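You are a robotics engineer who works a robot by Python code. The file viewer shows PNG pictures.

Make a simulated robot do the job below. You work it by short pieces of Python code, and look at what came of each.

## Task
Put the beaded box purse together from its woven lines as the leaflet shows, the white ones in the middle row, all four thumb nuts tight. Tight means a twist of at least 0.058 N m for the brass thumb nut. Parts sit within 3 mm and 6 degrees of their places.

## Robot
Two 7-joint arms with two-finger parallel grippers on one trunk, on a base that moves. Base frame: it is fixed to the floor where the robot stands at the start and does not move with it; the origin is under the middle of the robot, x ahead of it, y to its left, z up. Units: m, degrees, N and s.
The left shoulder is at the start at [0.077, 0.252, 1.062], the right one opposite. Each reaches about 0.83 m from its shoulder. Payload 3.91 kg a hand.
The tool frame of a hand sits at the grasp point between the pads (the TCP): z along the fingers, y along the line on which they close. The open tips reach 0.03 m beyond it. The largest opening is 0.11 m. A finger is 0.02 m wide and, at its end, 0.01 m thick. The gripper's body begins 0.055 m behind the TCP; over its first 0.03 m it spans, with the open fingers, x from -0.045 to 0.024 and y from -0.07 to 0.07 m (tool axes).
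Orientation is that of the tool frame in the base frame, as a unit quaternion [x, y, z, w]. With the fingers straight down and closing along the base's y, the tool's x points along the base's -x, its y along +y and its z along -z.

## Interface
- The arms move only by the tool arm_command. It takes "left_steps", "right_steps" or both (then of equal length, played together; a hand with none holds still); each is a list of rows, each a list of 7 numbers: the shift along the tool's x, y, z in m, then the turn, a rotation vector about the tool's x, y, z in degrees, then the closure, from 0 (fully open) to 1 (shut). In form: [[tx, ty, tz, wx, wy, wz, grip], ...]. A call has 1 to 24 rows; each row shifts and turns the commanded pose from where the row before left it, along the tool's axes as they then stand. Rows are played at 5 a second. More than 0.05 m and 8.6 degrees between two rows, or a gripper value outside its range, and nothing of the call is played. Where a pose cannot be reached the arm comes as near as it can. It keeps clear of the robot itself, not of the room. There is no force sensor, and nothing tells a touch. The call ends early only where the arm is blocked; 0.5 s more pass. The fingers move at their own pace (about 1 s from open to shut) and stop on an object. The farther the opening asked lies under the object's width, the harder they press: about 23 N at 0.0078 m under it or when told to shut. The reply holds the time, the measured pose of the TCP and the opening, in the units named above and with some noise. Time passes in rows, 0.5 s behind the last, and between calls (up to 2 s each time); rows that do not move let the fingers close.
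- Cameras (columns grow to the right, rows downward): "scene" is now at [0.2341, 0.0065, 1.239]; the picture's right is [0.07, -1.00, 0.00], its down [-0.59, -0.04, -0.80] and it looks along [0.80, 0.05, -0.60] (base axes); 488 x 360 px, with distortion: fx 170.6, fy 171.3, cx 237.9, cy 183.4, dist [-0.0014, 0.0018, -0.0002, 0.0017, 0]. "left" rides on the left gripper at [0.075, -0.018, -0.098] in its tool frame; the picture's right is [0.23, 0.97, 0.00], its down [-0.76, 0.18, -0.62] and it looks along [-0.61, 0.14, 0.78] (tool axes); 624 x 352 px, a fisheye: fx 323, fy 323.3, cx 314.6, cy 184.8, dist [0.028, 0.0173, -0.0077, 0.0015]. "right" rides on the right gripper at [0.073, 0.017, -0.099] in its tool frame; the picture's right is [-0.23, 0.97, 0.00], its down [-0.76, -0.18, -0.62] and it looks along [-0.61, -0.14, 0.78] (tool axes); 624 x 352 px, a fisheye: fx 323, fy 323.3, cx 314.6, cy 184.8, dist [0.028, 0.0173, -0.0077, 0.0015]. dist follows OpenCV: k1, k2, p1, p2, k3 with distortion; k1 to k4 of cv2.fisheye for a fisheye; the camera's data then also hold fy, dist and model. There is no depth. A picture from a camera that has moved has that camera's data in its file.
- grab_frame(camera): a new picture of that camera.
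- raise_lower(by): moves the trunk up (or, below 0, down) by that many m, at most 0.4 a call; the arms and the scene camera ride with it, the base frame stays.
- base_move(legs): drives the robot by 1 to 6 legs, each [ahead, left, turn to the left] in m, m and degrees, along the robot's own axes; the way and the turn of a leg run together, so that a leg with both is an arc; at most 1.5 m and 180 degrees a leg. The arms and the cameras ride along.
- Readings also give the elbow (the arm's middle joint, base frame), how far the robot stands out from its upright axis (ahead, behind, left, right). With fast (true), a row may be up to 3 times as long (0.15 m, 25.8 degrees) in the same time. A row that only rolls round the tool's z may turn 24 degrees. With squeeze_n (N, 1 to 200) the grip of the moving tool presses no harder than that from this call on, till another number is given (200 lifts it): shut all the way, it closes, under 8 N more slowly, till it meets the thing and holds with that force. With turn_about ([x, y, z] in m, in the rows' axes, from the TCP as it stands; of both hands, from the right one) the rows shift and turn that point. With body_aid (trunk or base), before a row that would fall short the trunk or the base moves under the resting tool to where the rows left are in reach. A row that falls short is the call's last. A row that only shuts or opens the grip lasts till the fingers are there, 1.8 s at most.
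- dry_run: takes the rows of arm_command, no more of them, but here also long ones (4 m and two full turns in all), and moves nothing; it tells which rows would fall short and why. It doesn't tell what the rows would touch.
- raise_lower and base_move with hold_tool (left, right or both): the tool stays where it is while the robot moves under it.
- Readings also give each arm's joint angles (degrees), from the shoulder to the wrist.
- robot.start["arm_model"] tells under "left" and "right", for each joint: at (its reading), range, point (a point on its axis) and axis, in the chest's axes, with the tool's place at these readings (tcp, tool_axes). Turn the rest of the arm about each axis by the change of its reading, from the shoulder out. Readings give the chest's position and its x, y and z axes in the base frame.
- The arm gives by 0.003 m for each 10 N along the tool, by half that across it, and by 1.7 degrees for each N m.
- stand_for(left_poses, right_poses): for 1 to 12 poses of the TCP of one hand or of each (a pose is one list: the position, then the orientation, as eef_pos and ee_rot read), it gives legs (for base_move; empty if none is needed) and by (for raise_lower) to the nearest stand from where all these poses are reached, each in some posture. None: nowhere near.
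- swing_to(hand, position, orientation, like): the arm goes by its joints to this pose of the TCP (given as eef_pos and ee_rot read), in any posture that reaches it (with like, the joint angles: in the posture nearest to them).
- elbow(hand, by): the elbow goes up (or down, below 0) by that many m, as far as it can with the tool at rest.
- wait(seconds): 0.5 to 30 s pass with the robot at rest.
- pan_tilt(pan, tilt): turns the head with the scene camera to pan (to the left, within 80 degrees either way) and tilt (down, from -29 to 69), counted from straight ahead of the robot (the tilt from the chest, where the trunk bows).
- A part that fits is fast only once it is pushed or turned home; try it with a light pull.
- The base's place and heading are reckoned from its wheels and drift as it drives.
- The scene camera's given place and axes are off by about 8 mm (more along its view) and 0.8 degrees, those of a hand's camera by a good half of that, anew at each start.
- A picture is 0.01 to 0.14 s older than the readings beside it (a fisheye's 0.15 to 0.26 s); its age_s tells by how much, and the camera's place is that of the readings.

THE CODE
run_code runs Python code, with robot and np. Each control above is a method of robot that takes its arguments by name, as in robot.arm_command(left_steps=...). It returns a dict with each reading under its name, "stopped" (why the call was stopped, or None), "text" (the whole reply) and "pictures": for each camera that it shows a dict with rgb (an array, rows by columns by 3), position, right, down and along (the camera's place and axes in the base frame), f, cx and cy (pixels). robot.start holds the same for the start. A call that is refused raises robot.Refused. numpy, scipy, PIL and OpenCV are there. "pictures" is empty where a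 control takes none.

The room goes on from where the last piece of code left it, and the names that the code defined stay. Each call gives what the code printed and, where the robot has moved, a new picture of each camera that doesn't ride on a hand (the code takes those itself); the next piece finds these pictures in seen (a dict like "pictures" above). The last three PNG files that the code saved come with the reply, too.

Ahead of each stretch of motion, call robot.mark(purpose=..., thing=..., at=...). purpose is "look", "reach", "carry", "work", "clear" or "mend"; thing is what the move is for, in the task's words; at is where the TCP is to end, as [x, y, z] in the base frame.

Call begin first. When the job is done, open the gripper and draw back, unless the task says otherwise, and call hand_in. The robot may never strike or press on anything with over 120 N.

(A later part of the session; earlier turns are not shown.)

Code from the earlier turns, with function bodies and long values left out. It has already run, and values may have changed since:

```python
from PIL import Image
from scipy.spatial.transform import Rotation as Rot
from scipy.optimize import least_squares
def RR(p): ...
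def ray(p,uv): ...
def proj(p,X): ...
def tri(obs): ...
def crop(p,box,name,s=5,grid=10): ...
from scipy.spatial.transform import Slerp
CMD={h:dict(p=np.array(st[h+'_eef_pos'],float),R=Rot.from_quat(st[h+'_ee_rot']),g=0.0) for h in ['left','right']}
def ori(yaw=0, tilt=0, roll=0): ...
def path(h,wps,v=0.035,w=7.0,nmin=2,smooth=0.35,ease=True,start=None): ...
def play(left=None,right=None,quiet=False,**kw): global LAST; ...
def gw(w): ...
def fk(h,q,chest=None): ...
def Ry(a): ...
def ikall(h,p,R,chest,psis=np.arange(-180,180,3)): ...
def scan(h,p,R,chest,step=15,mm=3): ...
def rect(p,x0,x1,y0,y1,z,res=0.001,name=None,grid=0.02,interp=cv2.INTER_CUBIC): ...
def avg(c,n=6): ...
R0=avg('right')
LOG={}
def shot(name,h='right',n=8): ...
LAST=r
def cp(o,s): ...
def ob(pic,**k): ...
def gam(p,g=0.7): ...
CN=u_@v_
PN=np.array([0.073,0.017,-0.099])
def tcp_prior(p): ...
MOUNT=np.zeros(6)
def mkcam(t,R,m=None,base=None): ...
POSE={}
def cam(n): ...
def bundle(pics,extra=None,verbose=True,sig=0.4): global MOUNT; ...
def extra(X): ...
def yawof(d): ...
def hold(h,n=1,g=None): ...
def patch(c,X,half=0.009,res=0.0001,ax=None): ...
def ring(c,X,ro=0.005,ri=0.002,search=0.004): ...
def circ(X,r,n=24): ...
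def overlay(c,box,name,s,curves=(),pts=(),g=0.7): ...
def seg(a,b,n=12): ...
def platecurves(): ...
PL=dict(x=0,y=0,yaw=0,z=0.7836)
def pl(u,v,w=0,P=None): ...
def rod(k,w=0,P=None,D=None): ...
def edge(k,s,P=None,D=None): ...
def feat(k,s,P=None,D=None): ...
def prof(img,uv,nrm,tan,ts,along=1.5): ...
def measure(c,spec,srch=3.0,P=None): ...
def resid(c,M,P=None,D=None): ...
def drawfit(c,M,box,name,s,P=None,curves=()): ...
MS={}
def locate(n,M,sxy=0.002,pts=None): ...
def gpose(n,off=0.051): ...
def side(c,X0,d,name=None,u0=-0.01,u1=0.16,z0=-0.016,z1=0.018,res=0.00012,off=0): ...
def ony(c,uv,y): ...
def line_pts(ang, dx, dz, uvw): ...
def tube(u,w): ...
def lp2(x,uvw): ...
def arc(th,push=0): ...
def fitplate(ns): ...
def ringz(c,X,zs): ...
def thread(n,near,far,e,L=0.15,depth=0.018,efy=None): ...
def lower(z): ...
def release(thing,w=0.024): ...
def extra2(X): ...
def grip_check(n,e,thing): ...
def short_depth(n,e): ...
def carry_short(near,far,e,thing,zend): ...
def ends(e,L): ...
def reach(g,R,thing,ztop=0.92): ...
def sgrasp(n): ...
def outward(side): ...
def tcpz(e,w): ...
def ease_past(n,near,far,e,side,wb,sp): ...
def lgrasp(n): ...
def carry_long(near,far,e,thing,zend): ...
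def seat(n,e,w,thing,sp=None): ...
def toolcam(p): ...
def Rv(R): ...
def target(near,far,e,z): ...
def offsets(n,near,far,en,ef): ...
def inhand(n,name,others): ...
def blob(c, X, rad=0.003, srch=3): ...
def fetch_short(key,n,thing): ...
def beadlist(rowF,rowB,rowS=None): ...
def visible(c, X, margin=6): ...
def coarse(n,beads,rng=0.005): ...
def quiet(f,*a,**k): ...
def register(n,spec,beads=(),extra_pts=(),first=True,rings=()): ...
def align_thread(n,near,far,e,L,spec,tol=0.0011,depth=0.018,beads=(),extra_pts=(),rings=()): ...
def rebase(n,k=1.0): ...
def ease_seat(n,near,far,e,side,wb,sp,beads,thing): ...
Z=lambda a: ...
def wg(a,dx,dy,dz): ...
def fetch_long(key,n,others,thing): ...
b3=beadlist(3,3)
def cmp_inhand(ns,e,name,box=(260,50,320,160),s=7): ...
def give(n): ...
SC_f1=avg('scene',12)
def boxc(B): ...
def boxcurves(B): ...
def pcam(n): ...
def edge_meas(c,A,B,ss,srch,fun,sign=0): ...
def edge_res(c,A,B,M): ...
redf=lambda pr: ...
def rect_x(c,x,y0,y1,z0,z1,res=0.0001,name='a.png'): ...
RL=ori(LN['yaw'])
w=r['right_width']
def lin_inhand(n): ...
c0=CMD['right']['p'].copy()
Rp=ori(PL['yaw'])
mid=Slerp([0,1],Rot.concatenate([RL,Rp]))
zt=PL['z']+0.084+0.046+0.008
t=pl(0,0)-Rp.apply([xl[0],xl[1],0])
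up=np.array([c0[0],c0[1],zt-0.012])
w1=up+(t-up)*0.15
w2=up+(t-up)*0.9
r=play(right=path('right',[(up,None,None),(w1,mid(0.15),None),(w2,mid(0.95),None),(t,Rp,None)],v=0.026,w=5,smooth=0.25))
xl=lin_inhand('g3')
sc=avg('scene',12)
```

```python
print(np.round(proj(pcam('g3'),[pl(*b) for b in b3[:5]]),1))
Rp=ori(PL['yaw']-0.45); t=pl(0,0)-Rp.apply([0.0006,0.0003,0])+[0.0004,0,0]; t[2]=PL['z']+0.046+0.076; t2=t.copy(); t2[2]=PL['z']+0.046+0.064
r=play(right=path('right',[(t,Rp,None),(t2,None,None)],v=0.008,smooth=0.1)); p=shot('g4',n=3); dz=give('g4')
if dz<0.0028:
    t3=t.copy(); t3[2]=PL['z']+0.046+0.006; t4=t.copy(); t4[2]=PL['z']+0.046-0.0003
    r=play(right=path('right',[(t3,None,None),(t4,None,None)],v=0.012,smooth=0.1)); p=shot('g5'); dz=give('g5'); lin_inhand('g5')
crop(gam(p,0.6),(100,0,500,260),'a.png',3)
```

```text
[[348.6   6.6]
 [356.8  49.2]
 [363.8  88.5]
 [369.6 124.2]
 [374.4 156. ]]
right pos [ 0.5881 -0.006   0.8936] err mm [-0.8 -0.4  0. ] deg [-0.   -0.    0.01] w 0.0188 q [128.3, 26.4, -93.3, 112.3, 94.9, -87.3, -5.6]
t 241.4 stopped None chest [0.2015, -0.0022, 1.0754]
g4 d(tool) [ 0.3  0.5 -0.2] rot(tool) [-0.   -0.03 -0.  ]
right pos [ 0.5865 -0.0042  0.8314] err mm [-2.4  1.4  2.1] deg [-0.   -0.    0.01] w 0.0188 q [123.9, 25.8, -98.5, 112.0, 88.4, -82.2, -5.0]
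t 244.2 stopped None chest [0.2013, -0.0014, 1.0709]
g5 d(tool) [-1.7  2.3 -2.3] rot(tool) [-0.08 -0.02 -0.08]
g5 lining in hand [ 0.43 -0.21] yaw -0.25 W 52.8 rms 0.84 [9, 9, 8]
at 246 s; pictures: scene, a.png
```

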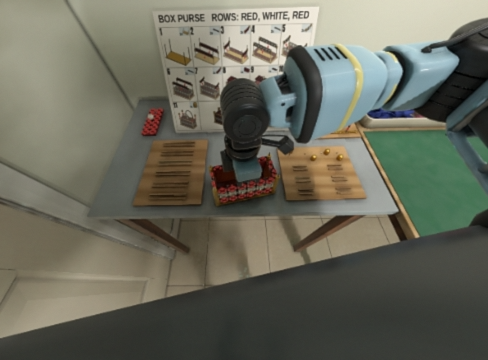

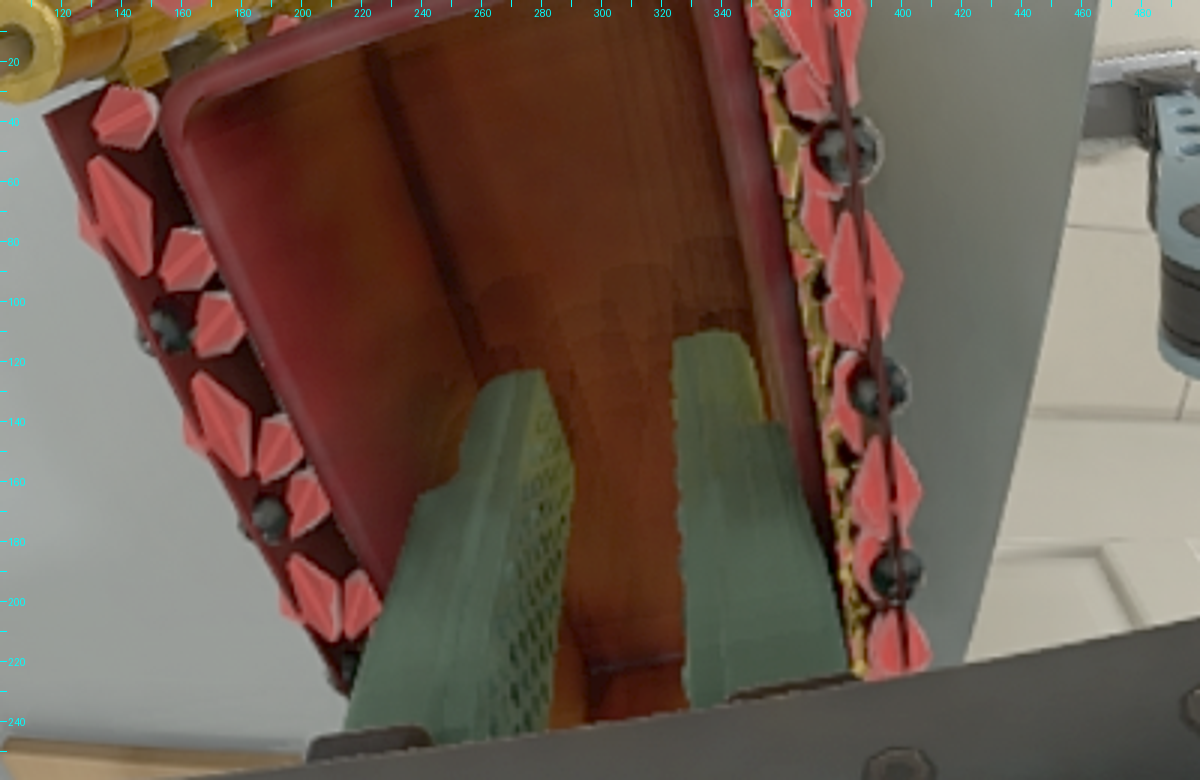

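```python
c=pcam('g5')
obs={(-0.046,-0.032):(381,50.5),(-0.023,-0.032):(391.5,128.5),(0,-0.032):(397.8,190.5),(-0.046,0.032):(154,110),(-0.023,0.032):(186.5,173.5)}
pts=[(pl(u,v,0.0685),np.array(uv),1.0) for (u,v),uv in obs.items()]
POSE.pop('g5',None); locate('g5',[],pts=pts,sxy=0.005)
t,R=POSE['g5']; cen=t+R.apply([0.0005,0.0001,0]); d=cen-pl(0,0); print('lining u,v mm',d@(pl(1,0)-pl(0,0))*1e3,d@(pl(0,1)-pl(0,0))*1e3,'yaw',yawof(-R.apply([1,0,0]))-PL['yaw'],'z',t[2])
overlay(cam('g5'),(80,0,440,260),'a.png',3,[circ(rod('BR',0.072),0.005),np.linspace(pl(-0.069,-0.032,0.072),pl(0.069,-0.032,0.072),20),np.linspace(pl(-0.069,0.032,0.072),pl(0.069,0.032,0.072),20)],[pl(u,v,0.0685) for u,v in obs],g=0.6)
```

```text
g5 pose-cmd mm [-0.9   0.46  2.86] deg [-0.01  0.07 -0.08] yaw sd 0.22 res {}
  pts [[-0.4, -0.5], [0.5, 0.8], [0.9, 0.7], [-0.9, 0.0], [-0.1, -0.4]]
lining u,v mm 0.6496732034416712 -0.20204268337557418 yaw -0.5263717697116022 z 0.8321554664622783
at 246 s; pictures: a.png
```

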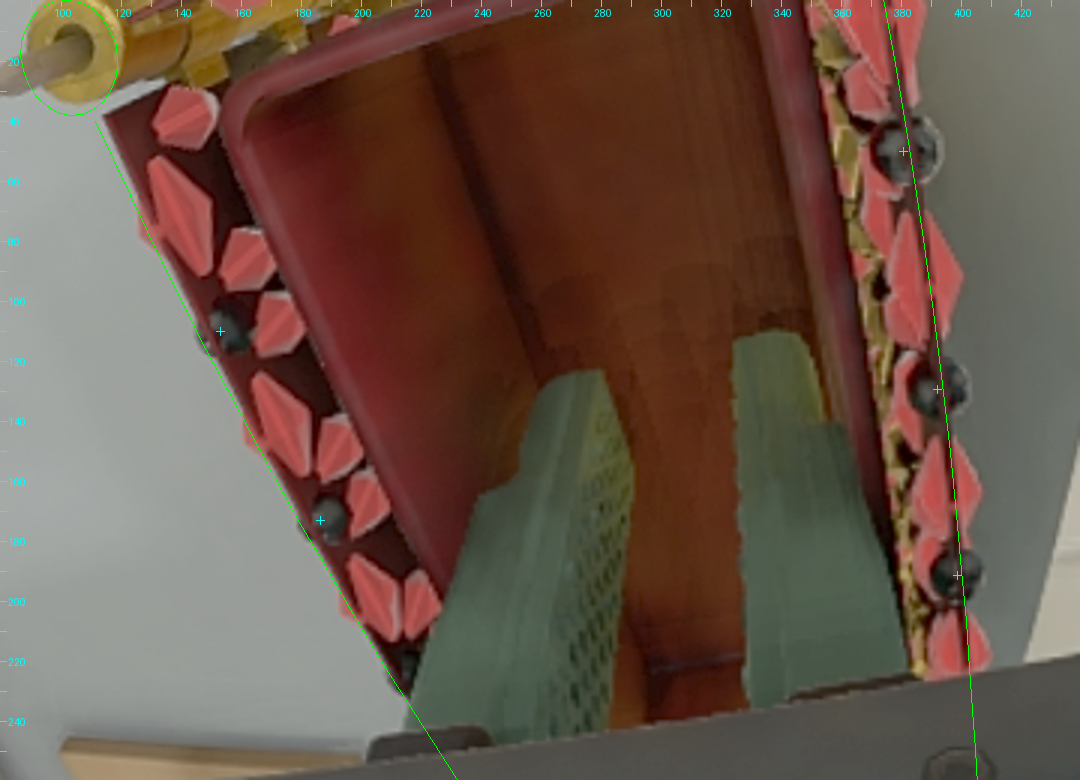

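```python
robot.mark(purpose='clear',thing='lining',at=[0.588,-0.006,0.92])
r=play(right=hold('right',1,gw(0.008))); p=shot('g6')
crop(gam(p,0.6),(80,0,440,260),'a.png',3)
for nm,X in (('handle',[[0.765,-0.32,0.79],[0.815,-0.32,0.79],[0.765,-0.32,0.865],[0.815,-0.32,0.865]]),('lid',[[0.78,0.287,0.785],[0.91,0.287,0.785]])):
    for n in LOG:
        if LOG[n].get('hand')!='right': continue
        c=pcam(n)
        if all(visible(c,np.array(x),2) for x in X): print(nm,n,np.round(LOG[n]['tcp'],3),np.round(proj(c,X).mean(0)),round(np.linalg.norm(c['position']-np.mean(X,0)),2))
pL=shot('L0','left'); crop(gam(pL,0.8),(0,0,624,352),'b.png',2,grid=20)
```

```text
right pos [ 0.5871 -0.0044  0.8302] err mm [-1.8  1.2  0.9] deg [ 0.07  0.09 -0.15] w 0.0066 q [123.7, 25.7, -98.6, 111.9, 88.3, -82.1, -5.1]
t 247.2 stopped None chest [0.2017, -0.0014, 1.0708]
lid B [0.559 0.158 0.901] [108. 246.] 0.42
at 247 s; pictures: scene, a.png, b.png
```

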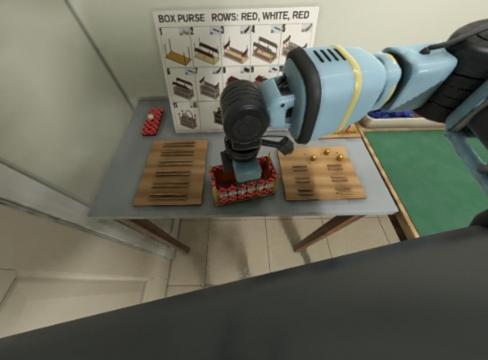

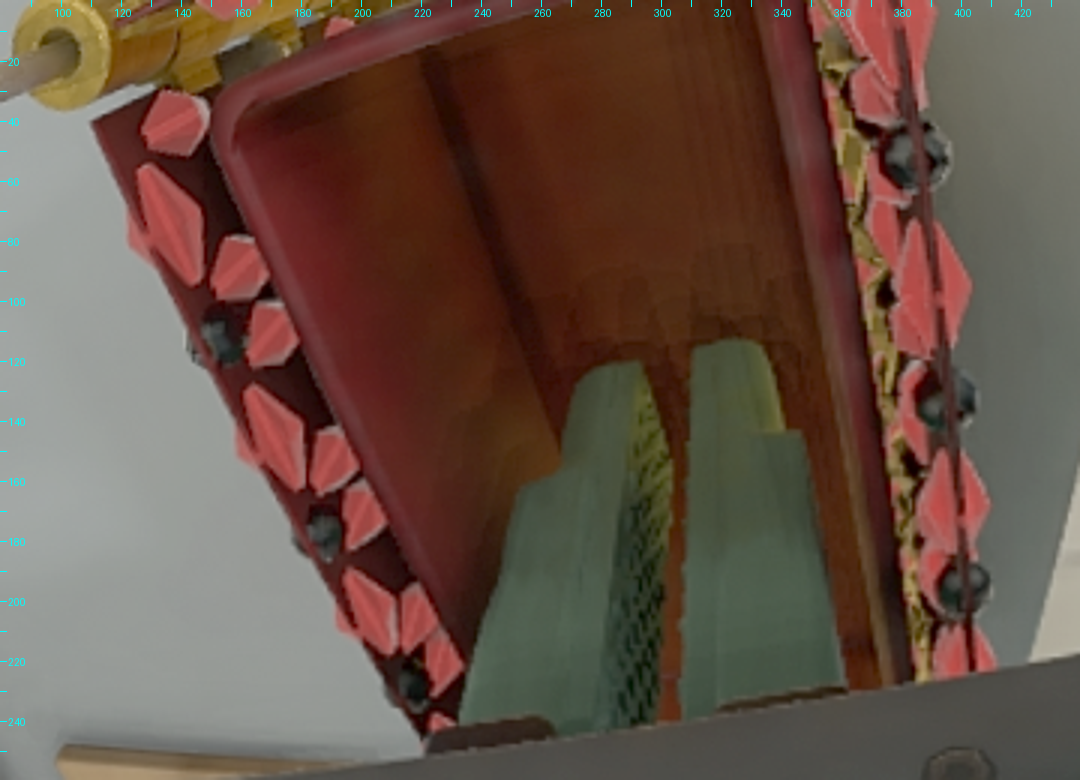

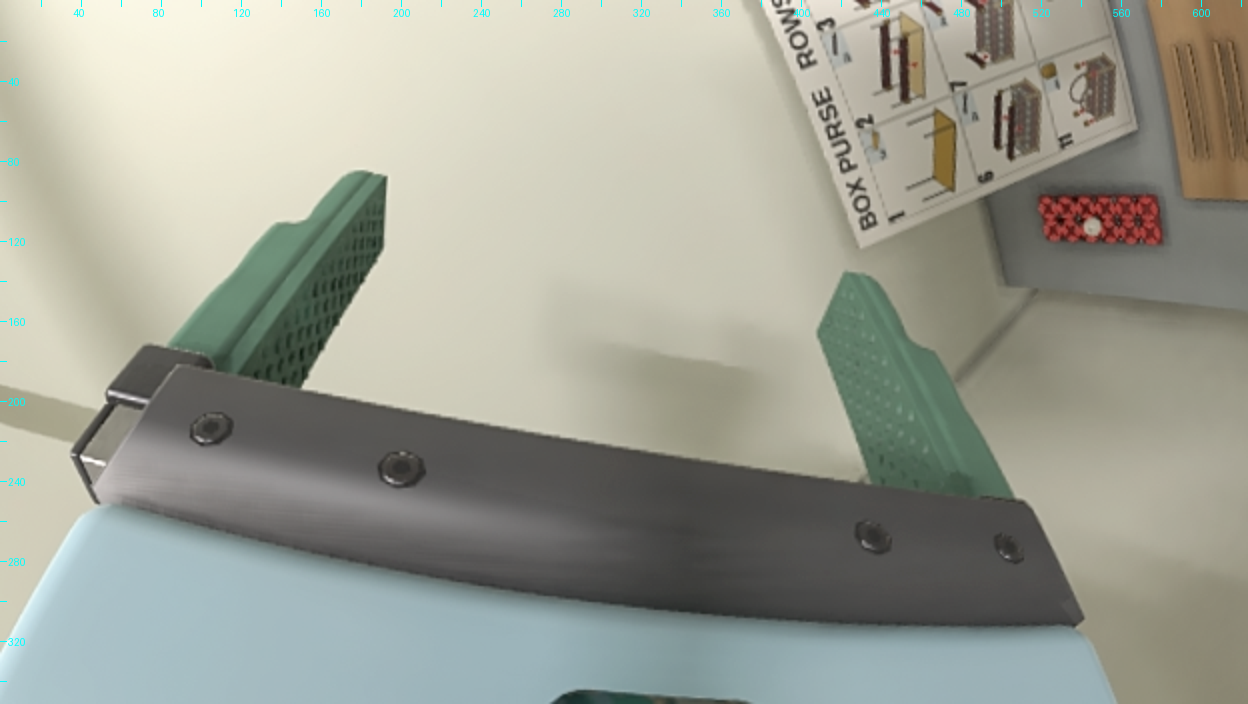

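```python
print(MOUNT,PN,CN,LOG['R1']['w'],pL['w'])
def tile(items,name,s=8,hw=20,g=0.7,cols=4):
    ims=[crop(gam(p,g),(int(u)-hw,int(v)-hw,int(u)+hw,int(v)+hw),name,s,grid=5) for p,(u,v) in items]
    W=Image.new('RGB',(ims[0].width*cols,ims[0].height*int(np.ceil(len(ims)/cols))))
    for k,i in enumerate(ims): W.paste(i,((k%cols)*i.width,(k//cols)*i.height))
    W.save(name)
R1=LOG['R1']
tile([(R1,q) for q in [(98,289),(161,286),(399,258),(505,236),(188,155),(200,170),(432,100),(430,130)]],'a.png')
tile([(pL,q) for q in [(105,213),(200,233),(437,267),(503,273),(186,95),(190,120),(425,143),(412,162)]],'b.png')
```

```text
[-0.0025  0.0035  0.0005  0.002   0.0058  0.0002] [ 0.073  0.017 -0.099] [[-0.2267 -0.7612 -0.6075]
 [ 0.974  -0.1772 -0.1414]
 [-0.     -0.6238  0.7816]] 0.11 0.1101
at 247 s; pictures: a.png, b.png
```

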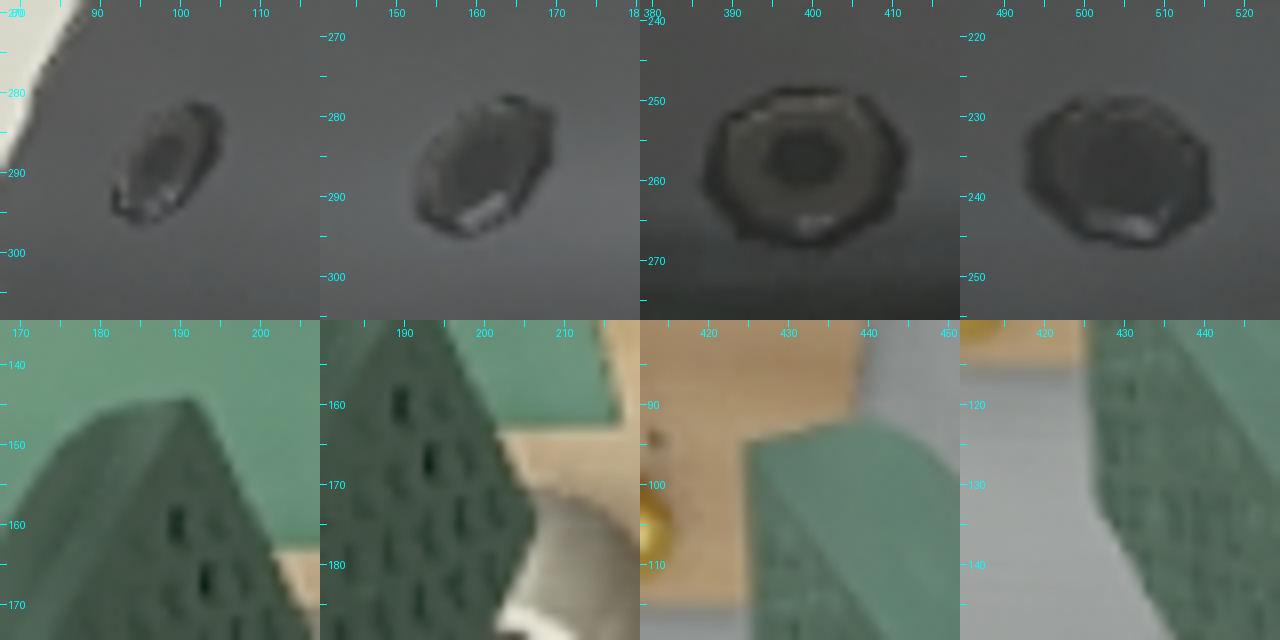

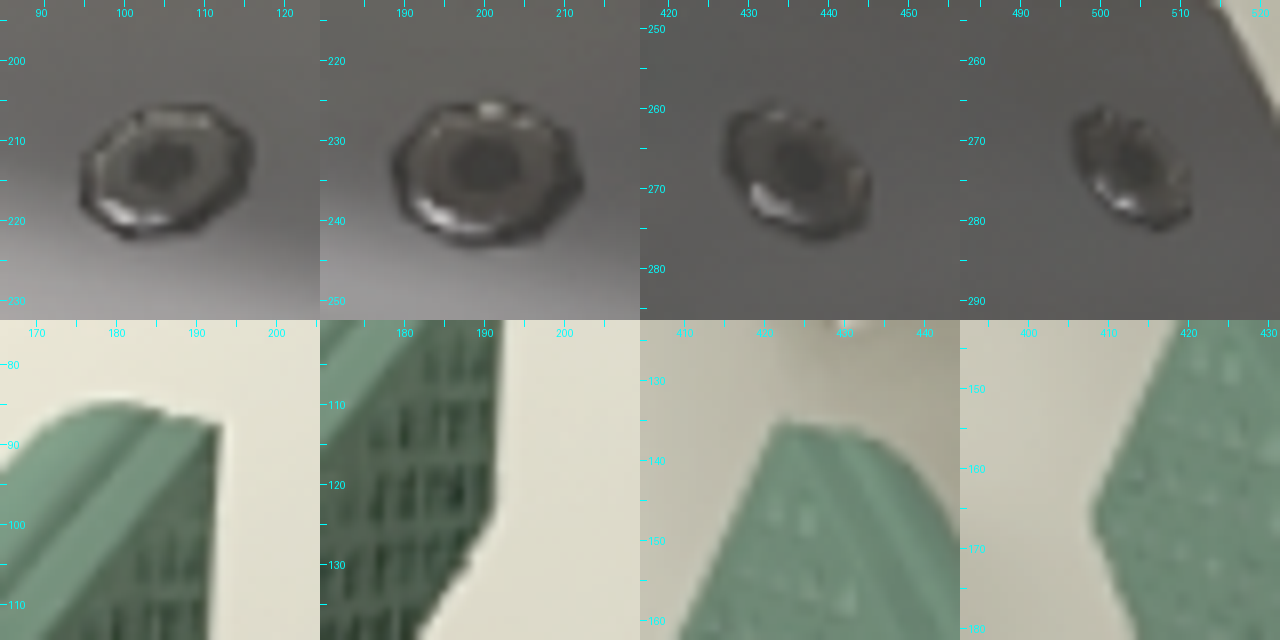

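```python
tcR=toolcam(R1)
def onplane(c,uv,ax,val):
    d=ray(c,np.array([uv],float))[0]; t=(val-c['position'][ax])/d[ax]; return c['position']+d*t
SR=[(98.0,288.2),(161.2,286.0),(398.9,257.3),(504.6,236.2)]; FRp=[(191.6,144.2),(206.7,175.0),(424.3,94.7),(426.2,132.2)]
SL=[(104.8,213.2),(200.3,232.8),(436.5,267.6),(503.9,273.2)]; FLp=[(193.2,87.6),(191.3,124.2),(421.6,135.2),(407.6,165.6)]
X3=[onplane(tcR,q,0,0.0245) for q in SR]+[onplane(tcR,q,2,0.030) for q in FRp]; print(np.round(np.array(X3)*1e3,2))
Rt=Rot.from_quat(pL['quat']); print(Rt.inv().apply(pL['position']-pL['tcp'])); print(Rt.inv().as_matrix()@RR(pL))
s0=robot.start; q=s0['pictures'].get('left')
if q is not None:
    Rs=Rot.from_quat(s0['left_ee_rot']); print(Rs.inv().apply(np.array(q['position'])-s0['left_eef_pos'])); print(Rs.inv().as_matrix()@np.c_[q['right'],q['down'],q['along']])
```

```text
[[ 24.5  -43.65 -63.5 ]
 [ 24.5  -23.54 -63.65]
 [ 24.5   24.83 -63.5 ]
 [ 24.5   44.82 -63.62]
 [  9.42 -55.22  30.  ]
 [ -9.61 -55.42  30.  ]
 [  9.71  55.02  30.  ]
 [ -9.5   54.95  30.  ]]
[ 0.0749 -0.0197 -0.0982]
[[ 0.2265 -0.7636 -0.6046]
 [ 0.974   0.1764  0.1421]
 [-0.0018 -0.6211  0.7837]]
[ 0.0748 -0.0173 -0.099 ]
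[[ 0.2264 -0.7626 -0.606 ]
 [ 0.9741  0.1759  0.1426]
 [-0.0022 -0.6226  0.7825]]
at 247 s; pictures: none, as the robot has not moved
```

```python
xs=np.arange(0.020,0.026,0.0001); xb=xs[np.argmin([abs(np.mean([onplane(tcR,q,0,x)[1] for q in SR])) for x in xs])]
X3=[onplane(tcR,q,0,xb) for q in SR]; print(xb,np.round(np.array(X3)*1e3,2))
X3+=[np.array(v) for v in [(0.0096,-0.0551,0.03),(-0.0096,-0.0551,0.03),(0.0096,0.0551,0.03),(-0.0096,0.0551,0.03)]]
PNL=np.array([0.0749,-0.0182,-0.0984]); CNL=Rot.from_matrix([[0.2265,-0.7631,-0.6053],[0.974,0.1762,0.1423],[-0.002,-0.6219,0.7831]]).as_matrix()
NOM={'right':(PN,CN),'left':(PNL,CNL)}; MT={'right':MOUNT,'left':np.zeros(6)}
def mkcam(t,R,m=None,base=None):
    base=base or R0; h=base.get('hand','right'); m=MT[h] if m is None else m; P_,C_=NOM[h]
    q=dict(base); M=R.as_matrix(); C=M@Rot.from_rotvec(m[3:]).as_matrix()@C_
    q['position']=np.array(t)+M@(P_+m[:3]); q['right'],q['down'],q['along']=C.T; return q
def tcp_prior(p):
    P_,C_=NOM[p.get('hand','right')]
    Rc=Rot.from_matrix(RR(p)@C_.T); tc=p['position']-Rc.apply(P_)
    ts=[tc,p['tcp']]; Rs=[Rc,Rot.from_quat(p['quat'])]
    if 'cmd' in p: ts.append(p['cmd']['p']); Rs.append(p['cmd']['R'])
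    return np.mean(ts,0),Rot.concatenate(Rs).mean()
def f(m):
    c=mkcam(np.zeros(3),Rot.identity(),m,pL); return np.r_[((proj(c,X3)-np.array(SL+FLp))/0.5).ravel(),m[:3]/0.005,m[3:]/0.008]
s=least_squares(f,np.zeros(6),x_scale=1e-3); MT['left']=s.x; print(s.x*1e3,np.round(s.fun[:16]*0.5,1),np.sqrt(np.diag(np.linalg.inv(s.jac.T@s.jac)))*1e3)
cL=pcam('L0')
rect(gam(cL,0.7),0.74,0.95,0.22,0.36,0.787,res=0.00025,name='a.png')
rect(gam(pcam('B'),0.7),0.74,0.95,0.22,0.36,0.787,res=0.00025,name='b.png')
crop(gam(pcam('B'),0.7),(50,210,170,290),'c.png',9)
```

```text
0.02309999999999998 [[ 23.1  -45.6  -62.44]
 [ 23.1  -24.88 -62.59]
 [ 23.1   24.97 -62.43]
 [ 23.1   45.56 -62.56]]
[-3.7503  4.2078 -4.4759 -3.6046 -4.8119 -3.6194] [-0.2 -0.4  0.3  0.9 -0.5 -0.6  0.2 -0.  -0.3 -0.1  0.2 -0.1  0.5 -0.1 -0.2  0.5] [0.1342 0.1649 0.1048 1.1797 1.4576 1.6779]
at 247 s; pictures: a.png, b.png, c.png
```

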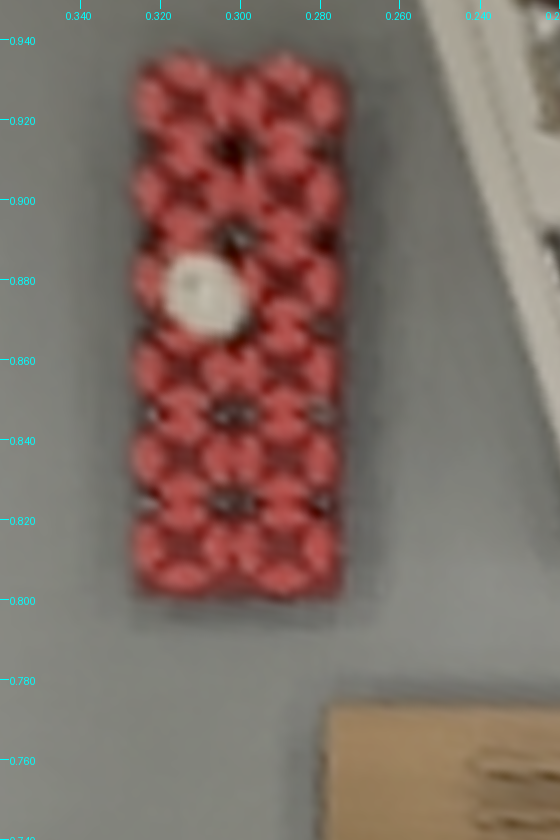

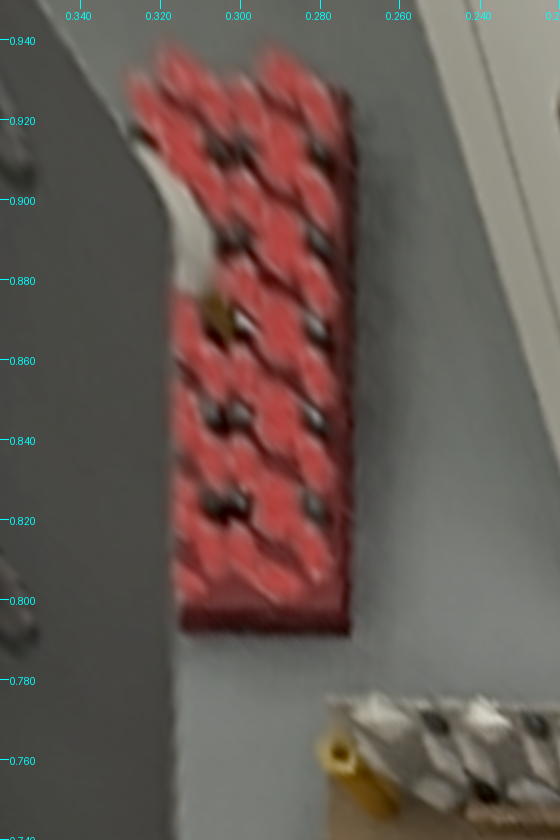

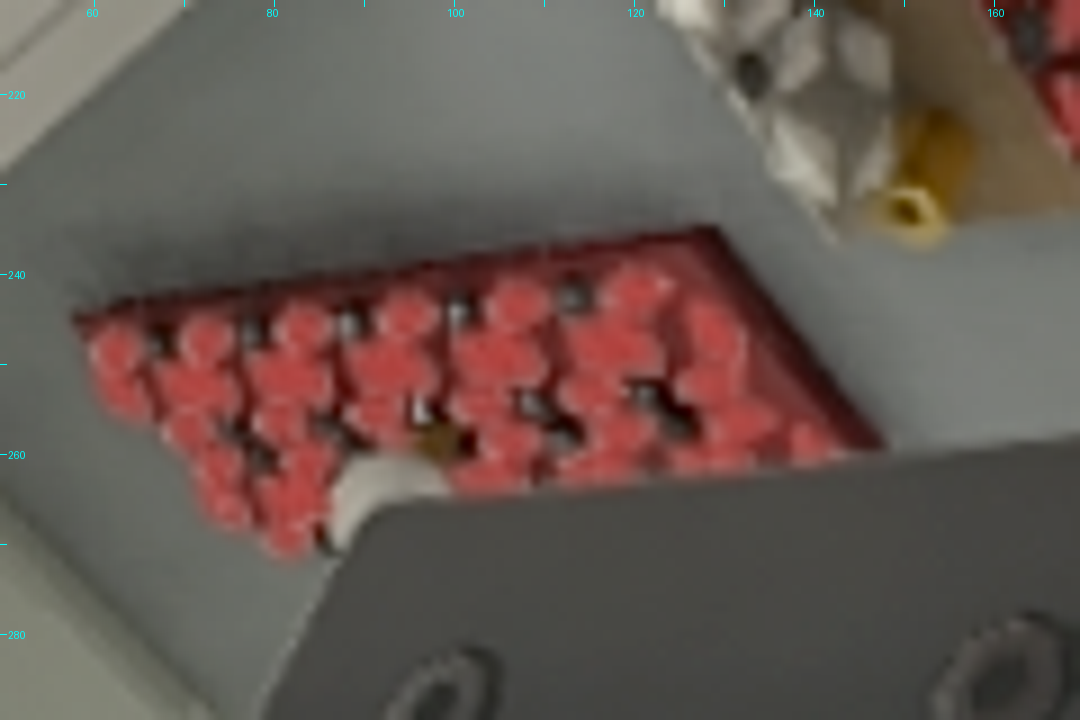

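```python
print(LAST['text'])
print(robot.start['arm_model']['left'])
tile([(cL,(546,113)),(pcam('e3'),(580,278)),(pcam('e4'),(580,278)),(SC_f1,(151,117))],'a.png')
```

```text
time: 247.2
left_eef_pos: [0.7034, 0.0659, 1.3552]
left_ee_rot: [-0.326, 0.827, -0.284, 0.359]
left_width: 0.1101
left_joint angles: [161.5, 8.9, -71.6, 64.9, 84.9, -82.3, 96.3]
left_elbow: [0.4222, 0.315, 1.2796]
right_eef_pos: [0.5871, -0.0044, 0.8302]
right_ee_rot: [0.771, -0.637, -0.001, 0.0]
right_width: 0.0066
right_joint angles: [123.7, 25.7, -98.6, 111.9, 88.3, -82.1, -5.1]
right_elbow: [0.5921, -0.3127, 1.0617]
right joints allow a turn about the tool's z of: [180.0, -160.0]
trunk travel left (down, up): [-0.325, 0.189]
robot x, y, heading: [0.1425, -0.0171, 9.8]
stands out: [0.608, 0.312, 0.353, 0.432]
chest position: [0.2017, -0.0014, 1.0708]
chest axes: [[0.8323, 0.1437, -0.5353], [-0.1702, 0.9854, 0.0], [0.5275, 0.0911, 0.8446]]
head pan, tilt: [-11.9, 60.0]
{'at': [144.52, 19.78, -66.68, 106.64, 121.03, -111.12, 97.4], 'range': [[-66.0, 170.0], [-23.0, 147.0], [-147.0, 147.0], [2.0, 144.0], [-164.0, 164.0], [-115.0, 115.0], [-172.0, 172.0]], 'point': [[0.02, 0.182, 0.0], [0.02, 0.252, 0.0], [0.0745, 0.2858, 0.0765], [0.1975, 0.3387, 0.2695], [0.1832, 0.2501, 0.3196], [0.1221, 0.0569, 0.3704], [0.1515, 0.0568, 0.3239]], 'axis': [[0.0, -1.0, 0.0], [-0.8143, 0.0, 0.5804], [-0.5462, -0.3384, -0.7663], [0.8256, -0.3725, -0.4239], [0.2925, 0.9248, -0.2432], [-0.8391, 0.1262, -0.5291], [-0.5332, 0.0015, 0.846]], 'slides': [False, False, False, False, False, False, False], 'tcp': [0.2234, 0.0566, 0.2097], 'tool_axes': [[-0.846, -0.0026, -0.5332], [-0.0014, 1.0, -0.0026], [0.5332, -0.0015, -0.846]]}
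at 247 s; pictures: a.png
```

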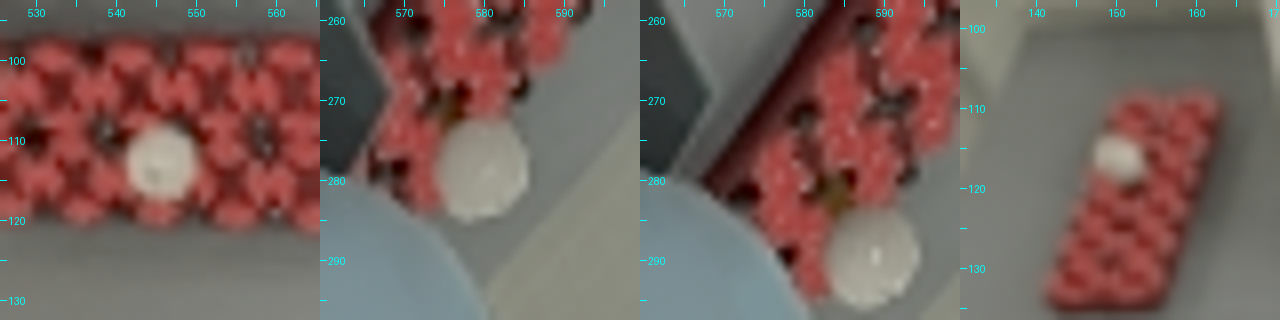

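```python
KN,res=tri([(cL,(545.6,112.7)),(pcam('e3'),(579.7,278.7)),(pcam('e4'),(588.6,289.5))]); print(KN,res)
ch=(np.array(LAST['chest position']),np.array(LAST['chest axes']).T)
for tilt in (10,15,20,25,30):
    for yaw in (0,):
        R=ori(yaw,tilt); g=KN-R.apply([0,0,0.022]); o=ikall('left',g,R,ch,np.arange(-180,180,15))
        print(tilt,len(o))
R=ori(0,25); g=KN-R.apply([0,0,0.022]); scan('left',g,R,ch)
for yaw in (PL['yaw']-180,PL['yaw']):
    R=ori(yaw,25); g=pl(0,0,0.085)-R.apply([0,0,0.022]); print(yaw); scan('left',g,R,ch)
R=ori(0,0); g=KN-R.apply([0,0,0.022])
print(robot.stand_for(left_poses=[[*g,*R.as_quat()],[*pl(0,0,0.107),*ori(PL['yaw']-180).as_quat()]])['text'])
```

```text
[0.8665 0.3    0.8066] [array([0.4, 0.3]), array([0.1, 0.6]), array([-0.7, -0.2])]
10 0
15 96
20 96
25 96
30 96
-- left [0.8572 0.3    0.8265]
   -180 [ 93  -4  -2  49   2 -85  -4] 19 [0.48 0.28 0.92]
   -165 [ 93 -10  11  49 -11 -85 -11] 13 [0.48 0.25 0.93]
   -150 [ 95 -16  26  49 -24 -83 -17] 7 [0.48 0.22 0.94]
   -150 [ 95 -16  26  49 156  83 163] 7 [0.48 0.22 0.94]
   45 [ 134   12 -137   49  121  -43   20] 10 [0.49 0.35 1.1 ]
   45 [ 134   12 -137   49  -59   43 -160] 10 [0.49 0.35 1.1 ]
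   60 [ 129   15 -122   49  105  -49   24] 25 [0.49 0.37 1.08]
   60 [ 129   15 -122   49  -75   49 -156] 16 [0.49 0.37 1.08]
   75 [ 123   18 -106   49   91  -55   25] 41 [0.48 0.38 1.06]
   75 [ 123   18 -106   49  -89   55 -155] 17 [0.48 0.38 1.06]
   90 [117  19 -91  49  78 -62  24] 42 [0.48 0.38 1.03]
   90 [ 117   19  -91   49 -102   62 -156] 16 [0.48 0.38 1.03]
   105 [110  18 -75  49  65 -68  22] 41 [0.48 0.38 1.  ]
   105 [ 110   18  -75   49 -115   68 -158] 14 [0.48 0.38 1.  ]
   120 [105  16 -59  49  53 -73  18] 39 [0.48 0.37 0.98]
   120 [ 105   16  -59   49 -127   73 -162] 10 [0.48 0.37 0.98]
   135 [100  12 -44  49  40 -78  14] 35 [0.48 0.35 0.95]
   135 [ 100   12  -44   49 -140   78 -166] 6 [0.48 0.35 0.95]
   150 [ 96   7 -30  49  28 -82   8] 30 [0.48 0.33 0.94]
   165 [ 94   2 -16  49  15 -84   2] 25 [0.48 0.3  0.93]
-78.52469391353107
-- left [0.5864 0.0029 0.8885]
   30 [ 165   -1 -137  107  156  -22  -37] 5 [0.44 0.27 1.27]
   30 [ 165   -1 -137  107  -24   22  143] 5 [0.44 0.27 1.27]
   45 [ 156    7 -127  107  127  -29  -15] 14 [0.46 0.31 1.23]
   45 [ 156    7 -127  107  -53   29  165] 7 [0.46 0.31 1.23]
   60 [ 146   13 -115  107  110  -41   -4] 24 [0.47 0.35 1.18]
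   75 [ 134   17 -103  107   99  -53    0] 36 [0.48 0.37 1.12]
   90 [122  18 -90 107  90 -65   1] 37 [0.48 0.38 1.06]
   105 [110  17 -77 107  82 -77   0] 37 [0.48 0.37 1.  ]
   120 [ 99  13 -64 107  74 -90  -3] 25 [0.47 0.35 0.94]
   135 [  89    7  -53  107   65 -101   -7] 14 [0.46 0.31 0.89]
101.47530608646893
-- left [ 0.5901 -0.0153  0.8885]
   60 [ 140  -17 -110   73  -68   97   -6] 6 [0.49 0.18 1.14]
   75 [ 131  -14 -100   73  -79  106   -3] 9 [0.5  0.19 1.1 ]
legs: [[0.15, 0.0, 0.0], [0.0, 0.0, -15.0]]
by: 0.0
at 247 s; pictures: scene
```

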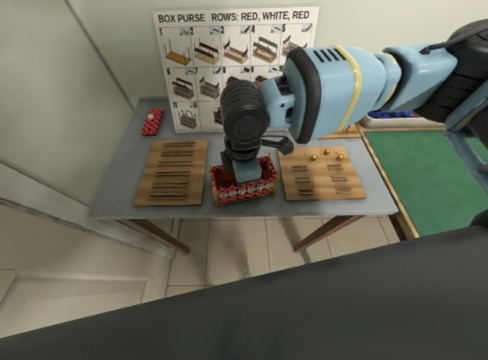

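```python
def jac(h,q,ch):
    t,R,_=fk(h,q,ch); J=np.zeros((6,7))
    for i in range(7):
        q2=np.array(q,float); q2[i]+=0.01; t2,R2,_=fk(h,q2,ch); J[:3,i]=(t2-t)/0.01; J[3:,i]=Rot.from_matrix(R2@R.T).as_rotvec()/0.01
    return t,R,J
def simik(h,q,S,ch):
    q=np.array(q,float); out=[]
    for p,R,g in S:
        for it in range(6):
            t,Rc,J=jac(h,q,ch); er=np.r_[p-t,Rot.from_matrix(R.as_matrix()@Rc.T).as_rotvec()]
            q=q+J.T@np.linalg.solve(J@J.T+1e-8*np.eye(6),er)
        t,Rc,pts=fk(h,q,ch); out.append((q.copy(),pts[3],np.linalg.norm(p-t),pts[5]))
    return out
qL=LAST['left_joint angles']; print(fk('left',qL,ch)[0],fk('left',qL,ch)[2][3])
for phi,tilt in ((0,18),(15,18),(30,20),(0,25)):
    R=ori(phi,tilt); g=KN-R.apply([0,0,0.022]); Rf=ori(phi+PL['yaw']-180,tilt); gf=pl(0,0,0.088)-Rf.apply([0,0,0.022])
    S=path('left',[(g+[-0.03,-0.01,0.09],R,None),(g,None,None),(g+[0,0,0.06],None,None),(gf+[0,0,0.04],Rf,None),(gf,None,None)],v=0.04,w=8)
    o=simik('left',qL,S,ch); print('phi',phi,'tilt',tilt)
    for (q,el,er,wr),s_ in list(zip(o,S))[::4]: print('  ',np.round(s_[0],2),np.round(q).astype(int),np.round(el,3),round(er,4))
r=robot.dry_run(left_steps=[[0,0,0.01,0,0,0,0]]); print(r.keys())
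```

```text
[0.7028 0.0663 1.3549] [0.4203 0.3158 1.2777]
phi 0 tilt 18
   [0.71 0.07 1.34] [160  10 -72  66  85 -82  95] [0.423 0.322 1.272] 0.0
   [0.74 0.14 1.21] [148  20 -76  76  87 -81  78] [0.445 0.384 1.206] 0.0
   [0.78 0.21 1.08] [137  24 -82  74  87 -80  56] [0.456 0.41  1.145] 0.0
   [0.82 0.28 0.94] [128  22 -88  59  85 -78  30] [0.474 0.397 1.091] 0.0
   [0.86 0.3  0.86] [120  12 -90  35  84 -71  15] [0.496 0.344 1.048] 0.0
   [0.78 0.21 0.9 ] [124  24 -89  74  86 -75  17] [0.469 0.409 1.069] 0.0
   [0.67 0.09 0.92] [125  22 -87  95  90 -76   9] [0.473 0.401 1.076] 0.0
   [0.59 0.   0.91] [123  14 -86 103  91 -75   2] [0.493 0.355 1.067] 0.0
phi 15 tilt 18
   [0.71 0.07 1.34] [160  10 -72  66  85 -82  95] [0.423 0.322 1.273] 0.0
   [0.74 0.14 1.21] [149  19 -77  76  86 -83  84] [0.445 0.378 1.211] 0.0
   [0.78 0.21 1.08] [139  23 -83  74  85 -82  67] [0.458 0.402 1.152] 0.0
   [0.82 0.28 0.94] [129  20 -91  58  82 -79  46] [0.478 0.387 1.096] 0.0
   [0.86 0.3  0.86] [121  10 -92  35  82 -72  32] [0.499 0.333 1.051] 0.0
   [0.77 0.21 0.9 ] [126  23 -91  76  83 -76  35] [0.472 0.403 1.077] 0.0
   [0.67 0.09 0.92] [127  22 -89  98  86 -76  28] [0.474 0.398 1.086] 0.0
   [ 0.59 -0.    0.91] [125  13 -89 106  87 -74  20] [0.493 0.354 1.078] 0.0
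phi 30 tilt 20
   [0.71 0.07 1.34] [161  10 -72  66  85 -82  96] [0.423 0.321 1.273] 0.0
   [0.74 0.14 1.21] [150  18 -78  76  85 -84  89] [0.445 0.373 1.215] 0.0
   [0.78 0.21 1.08] [140  21 -86  74  83 -83  78] [0.46  0.394 1.159] 0.0
   [0.82 0.27 0.94] [130  18 -93  58  80 -81  62] [0.482 0.377 1.101] 0.0
   [0.86 0.3  0.86] [122   8 -95  35  79 -73  49] [0.501 0.323 1.054] 0.0
   [0.77 0.2  0.9 ] [127  22 -94  78  79 -76  54] [0.474 0.397 1.085] 0.0
   [0.67 0.09 0.92] [129  21 -92 101  82 -76  47] [0.474 0.395 1.096] 0.0
   [ 0.58 -0.    0.91] [128  13 -91 110  82 -73  40] [0.492 0.353 1.09 ] 0.0
phi 0 tilt 25
   [0.71 0.07 1.34] [160  10 -72  66  85 -82  95] [0.423 0.323 1.272] 0.0
   [0.74 0.14 1.21] [148  21 -76  79  85 -80  80] [0.442 0.388 1.206] 0.0
   [0.78 0.21 1.08] [137  27 -83  79  83 -76  60] [0.45  0.421 1.144] 0.0
   [0.82 0.28 0.94] [128  26 -90  68  80 -71  37] [0.461 0.421 1.089] 0.0
   [0.86 0.3  0.85] [120  19 -91  51  80 -64  24] [0.481 0.385 1.045] 0.0
   [0.77 0.21 0.9 ] [124  28 -90  81  82 -67  21] [0.457 0.43  1.067] 0.0
   [0.67 0.09 0.92] [124  26 -87 100  88 -68  10] [0.461 0.422 1.072] 0.0
   [0.59 0.   0.9 ] [122  18 -87 107  91 -68   1] [0.484 0.378 1.062] 0.0
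dict_keys(['stopped', 'text', 'every row is in reach', 'pictures'])
at 247 s; pictures: scene
```

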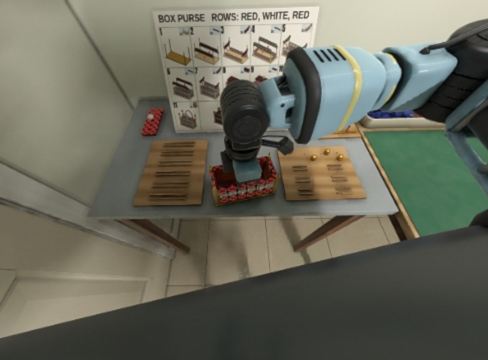

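```python
sc=avg('scene',8); crop(gam(sc,0.8),(0,0,260,360),'a.png',4,grid=20)
crop(gam(LOG['g3'],0.8),(380,80,624,260),'b.png',5)
rect(gam(sc,0.8),0.1,1.2,0.0,0.8,0.0,res=0.0012,name='c.png',grid=0.1)
```

```text
scene pos sd mm [0. 0. 0.] img sd 0.6919331894398021
at 247 s; pictures: a.png, b.png, c.png
```

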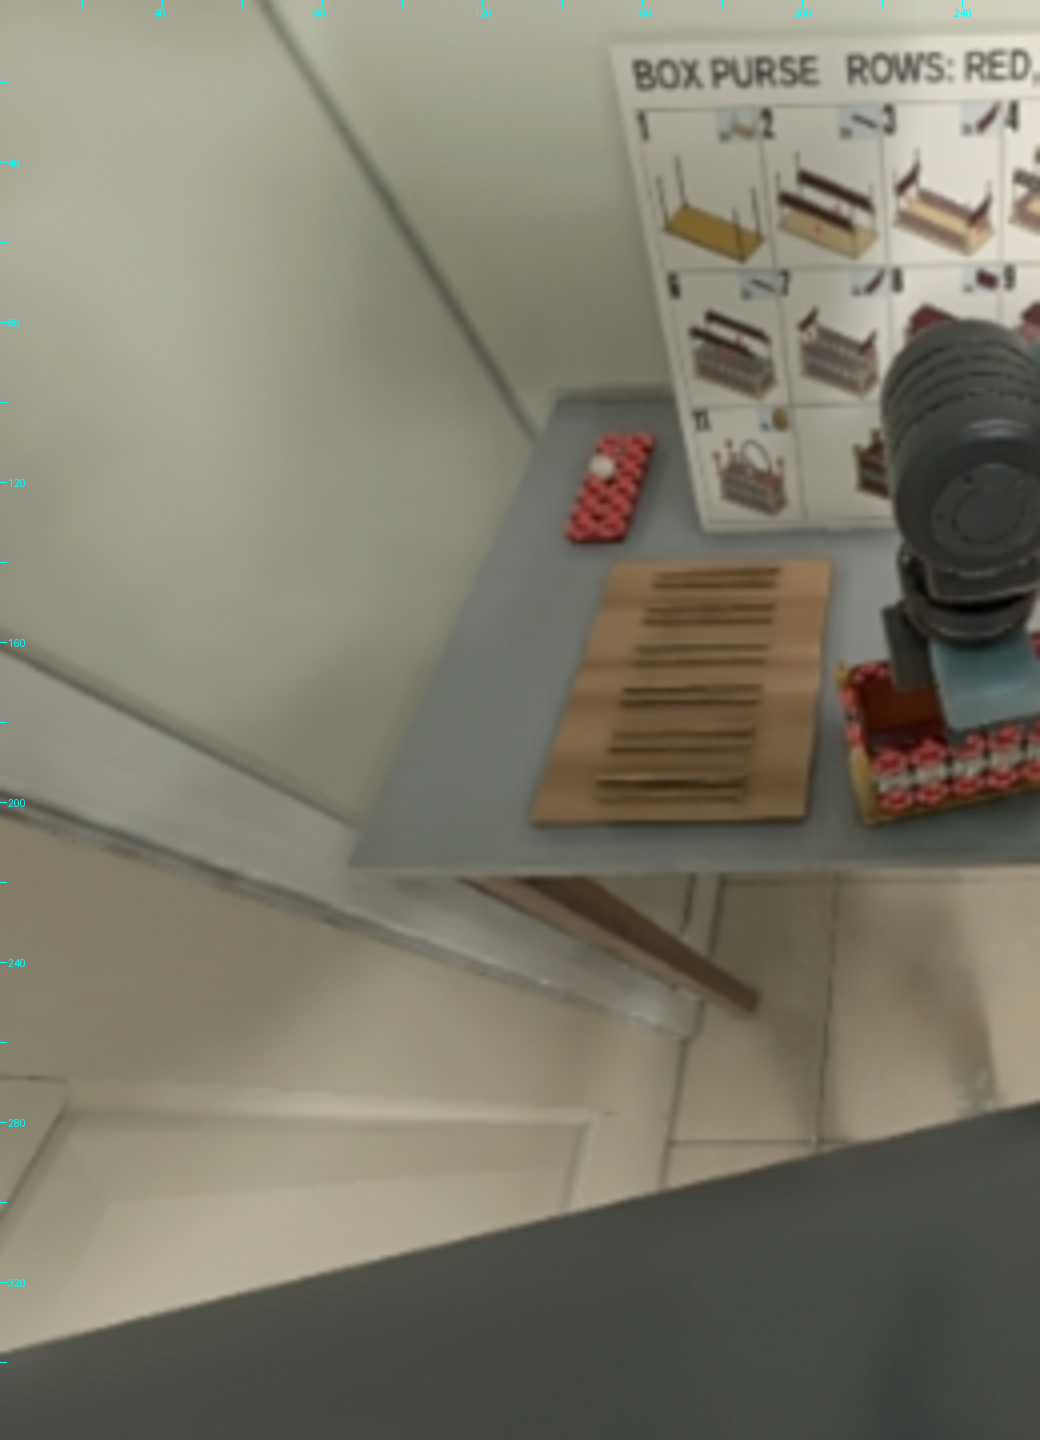

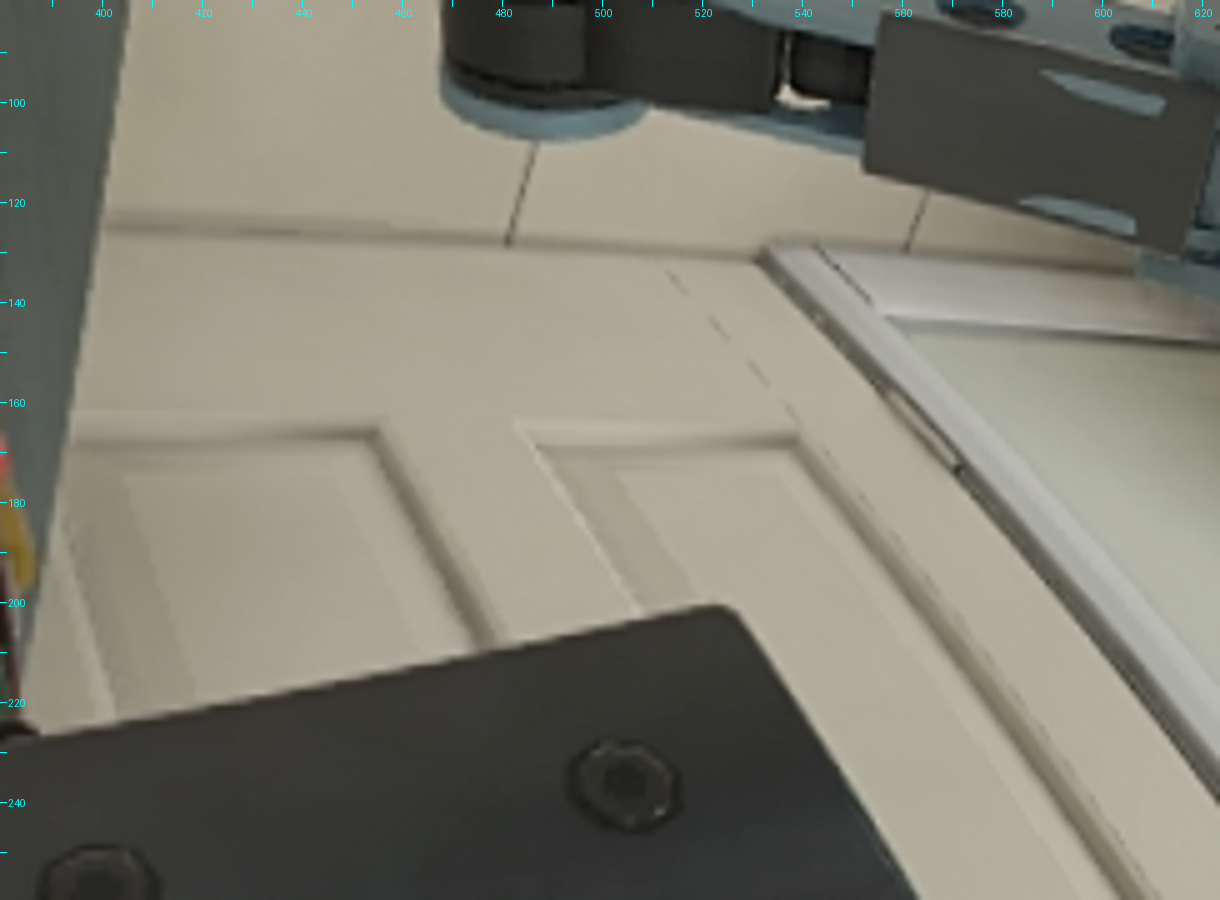

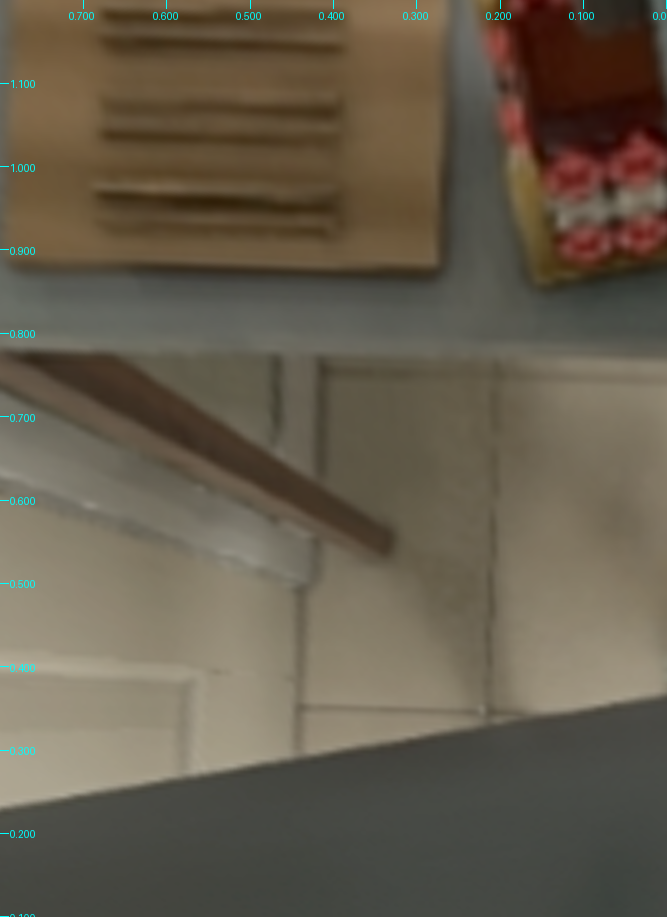

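```python
ns=[n for n in LOG if LOG[n].get('hand')=='right' and 'cmd' in LOG[n]]
i0=ns.index('D') if 'D' in ns else 3
q=LOG[ns[i0]]['q'].astype(float); prev=LOG[ns[i0]]['cmd']
for k,n in enumerate(ns[i0+1:]):
    c=LOG[n]['cmd']; S=path('right',[(c['p'],c['R'],None)],v=0.04,start=prev); q=simik('right',q,S,ch)[-1][0]; prev=c
    if k%12==0: print(n,np.round(q).astype(int),np.round(LOG[n]['q']).astype(int))
print(n,np.round(q).astype(int),np.round(LOG[n]['q']).astype(int))
```

```text
E [138  31 -98 120 102 -83   0] [136  31 -96 120 100 -85   1]
N [135  29 -98 108 100 -85 -11] [134  29 -96 108  99 -87 -11]
Ta [ 132   54 -110  125   88  -76  -10] [ 128   55 -105  125   87  -79  -10]
W3 [ 135   38 -113  119   92  -72   79] [ 133   38 -109  119   91  -75   79]
Z [ 133   30 -106  122   93  -77    0] [ 130   31 -102  123   92  -80    1]
a1a [ 132   68 -110  118   88  -79  -30] [ 126   69 -103  119   87  -81  -30]
b1a [ 135   76 -114  134   84  -80  -21] [ 128   76 -106  135   84  -82  -21]
b11 [ 133   12 -105  102  100  -76   85] [ 130   12 -102  102   97  -78   85]
d1b [ 122  -12 -101   44   98  -82  -23] [120 -12 -98  44  94 -84 -23]
e2 [ 137   39 -101  117  100  -83   75] [133  39 -97 118  98 -86  76]
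f1b [ 132   72 -110  126   86  -79  -25] [ 124   73 -101  127   85  -82  -26]
g1 [ 126   20 -103   80   95  -79  -15] [123  21 -98  81  92 -82 -14]
g6 [ 128   25 -104  112   91  -78   -5] [124  26 -99 112  88 -82  -5]
at 247 s; pictures: none, as the robot has not moved
```

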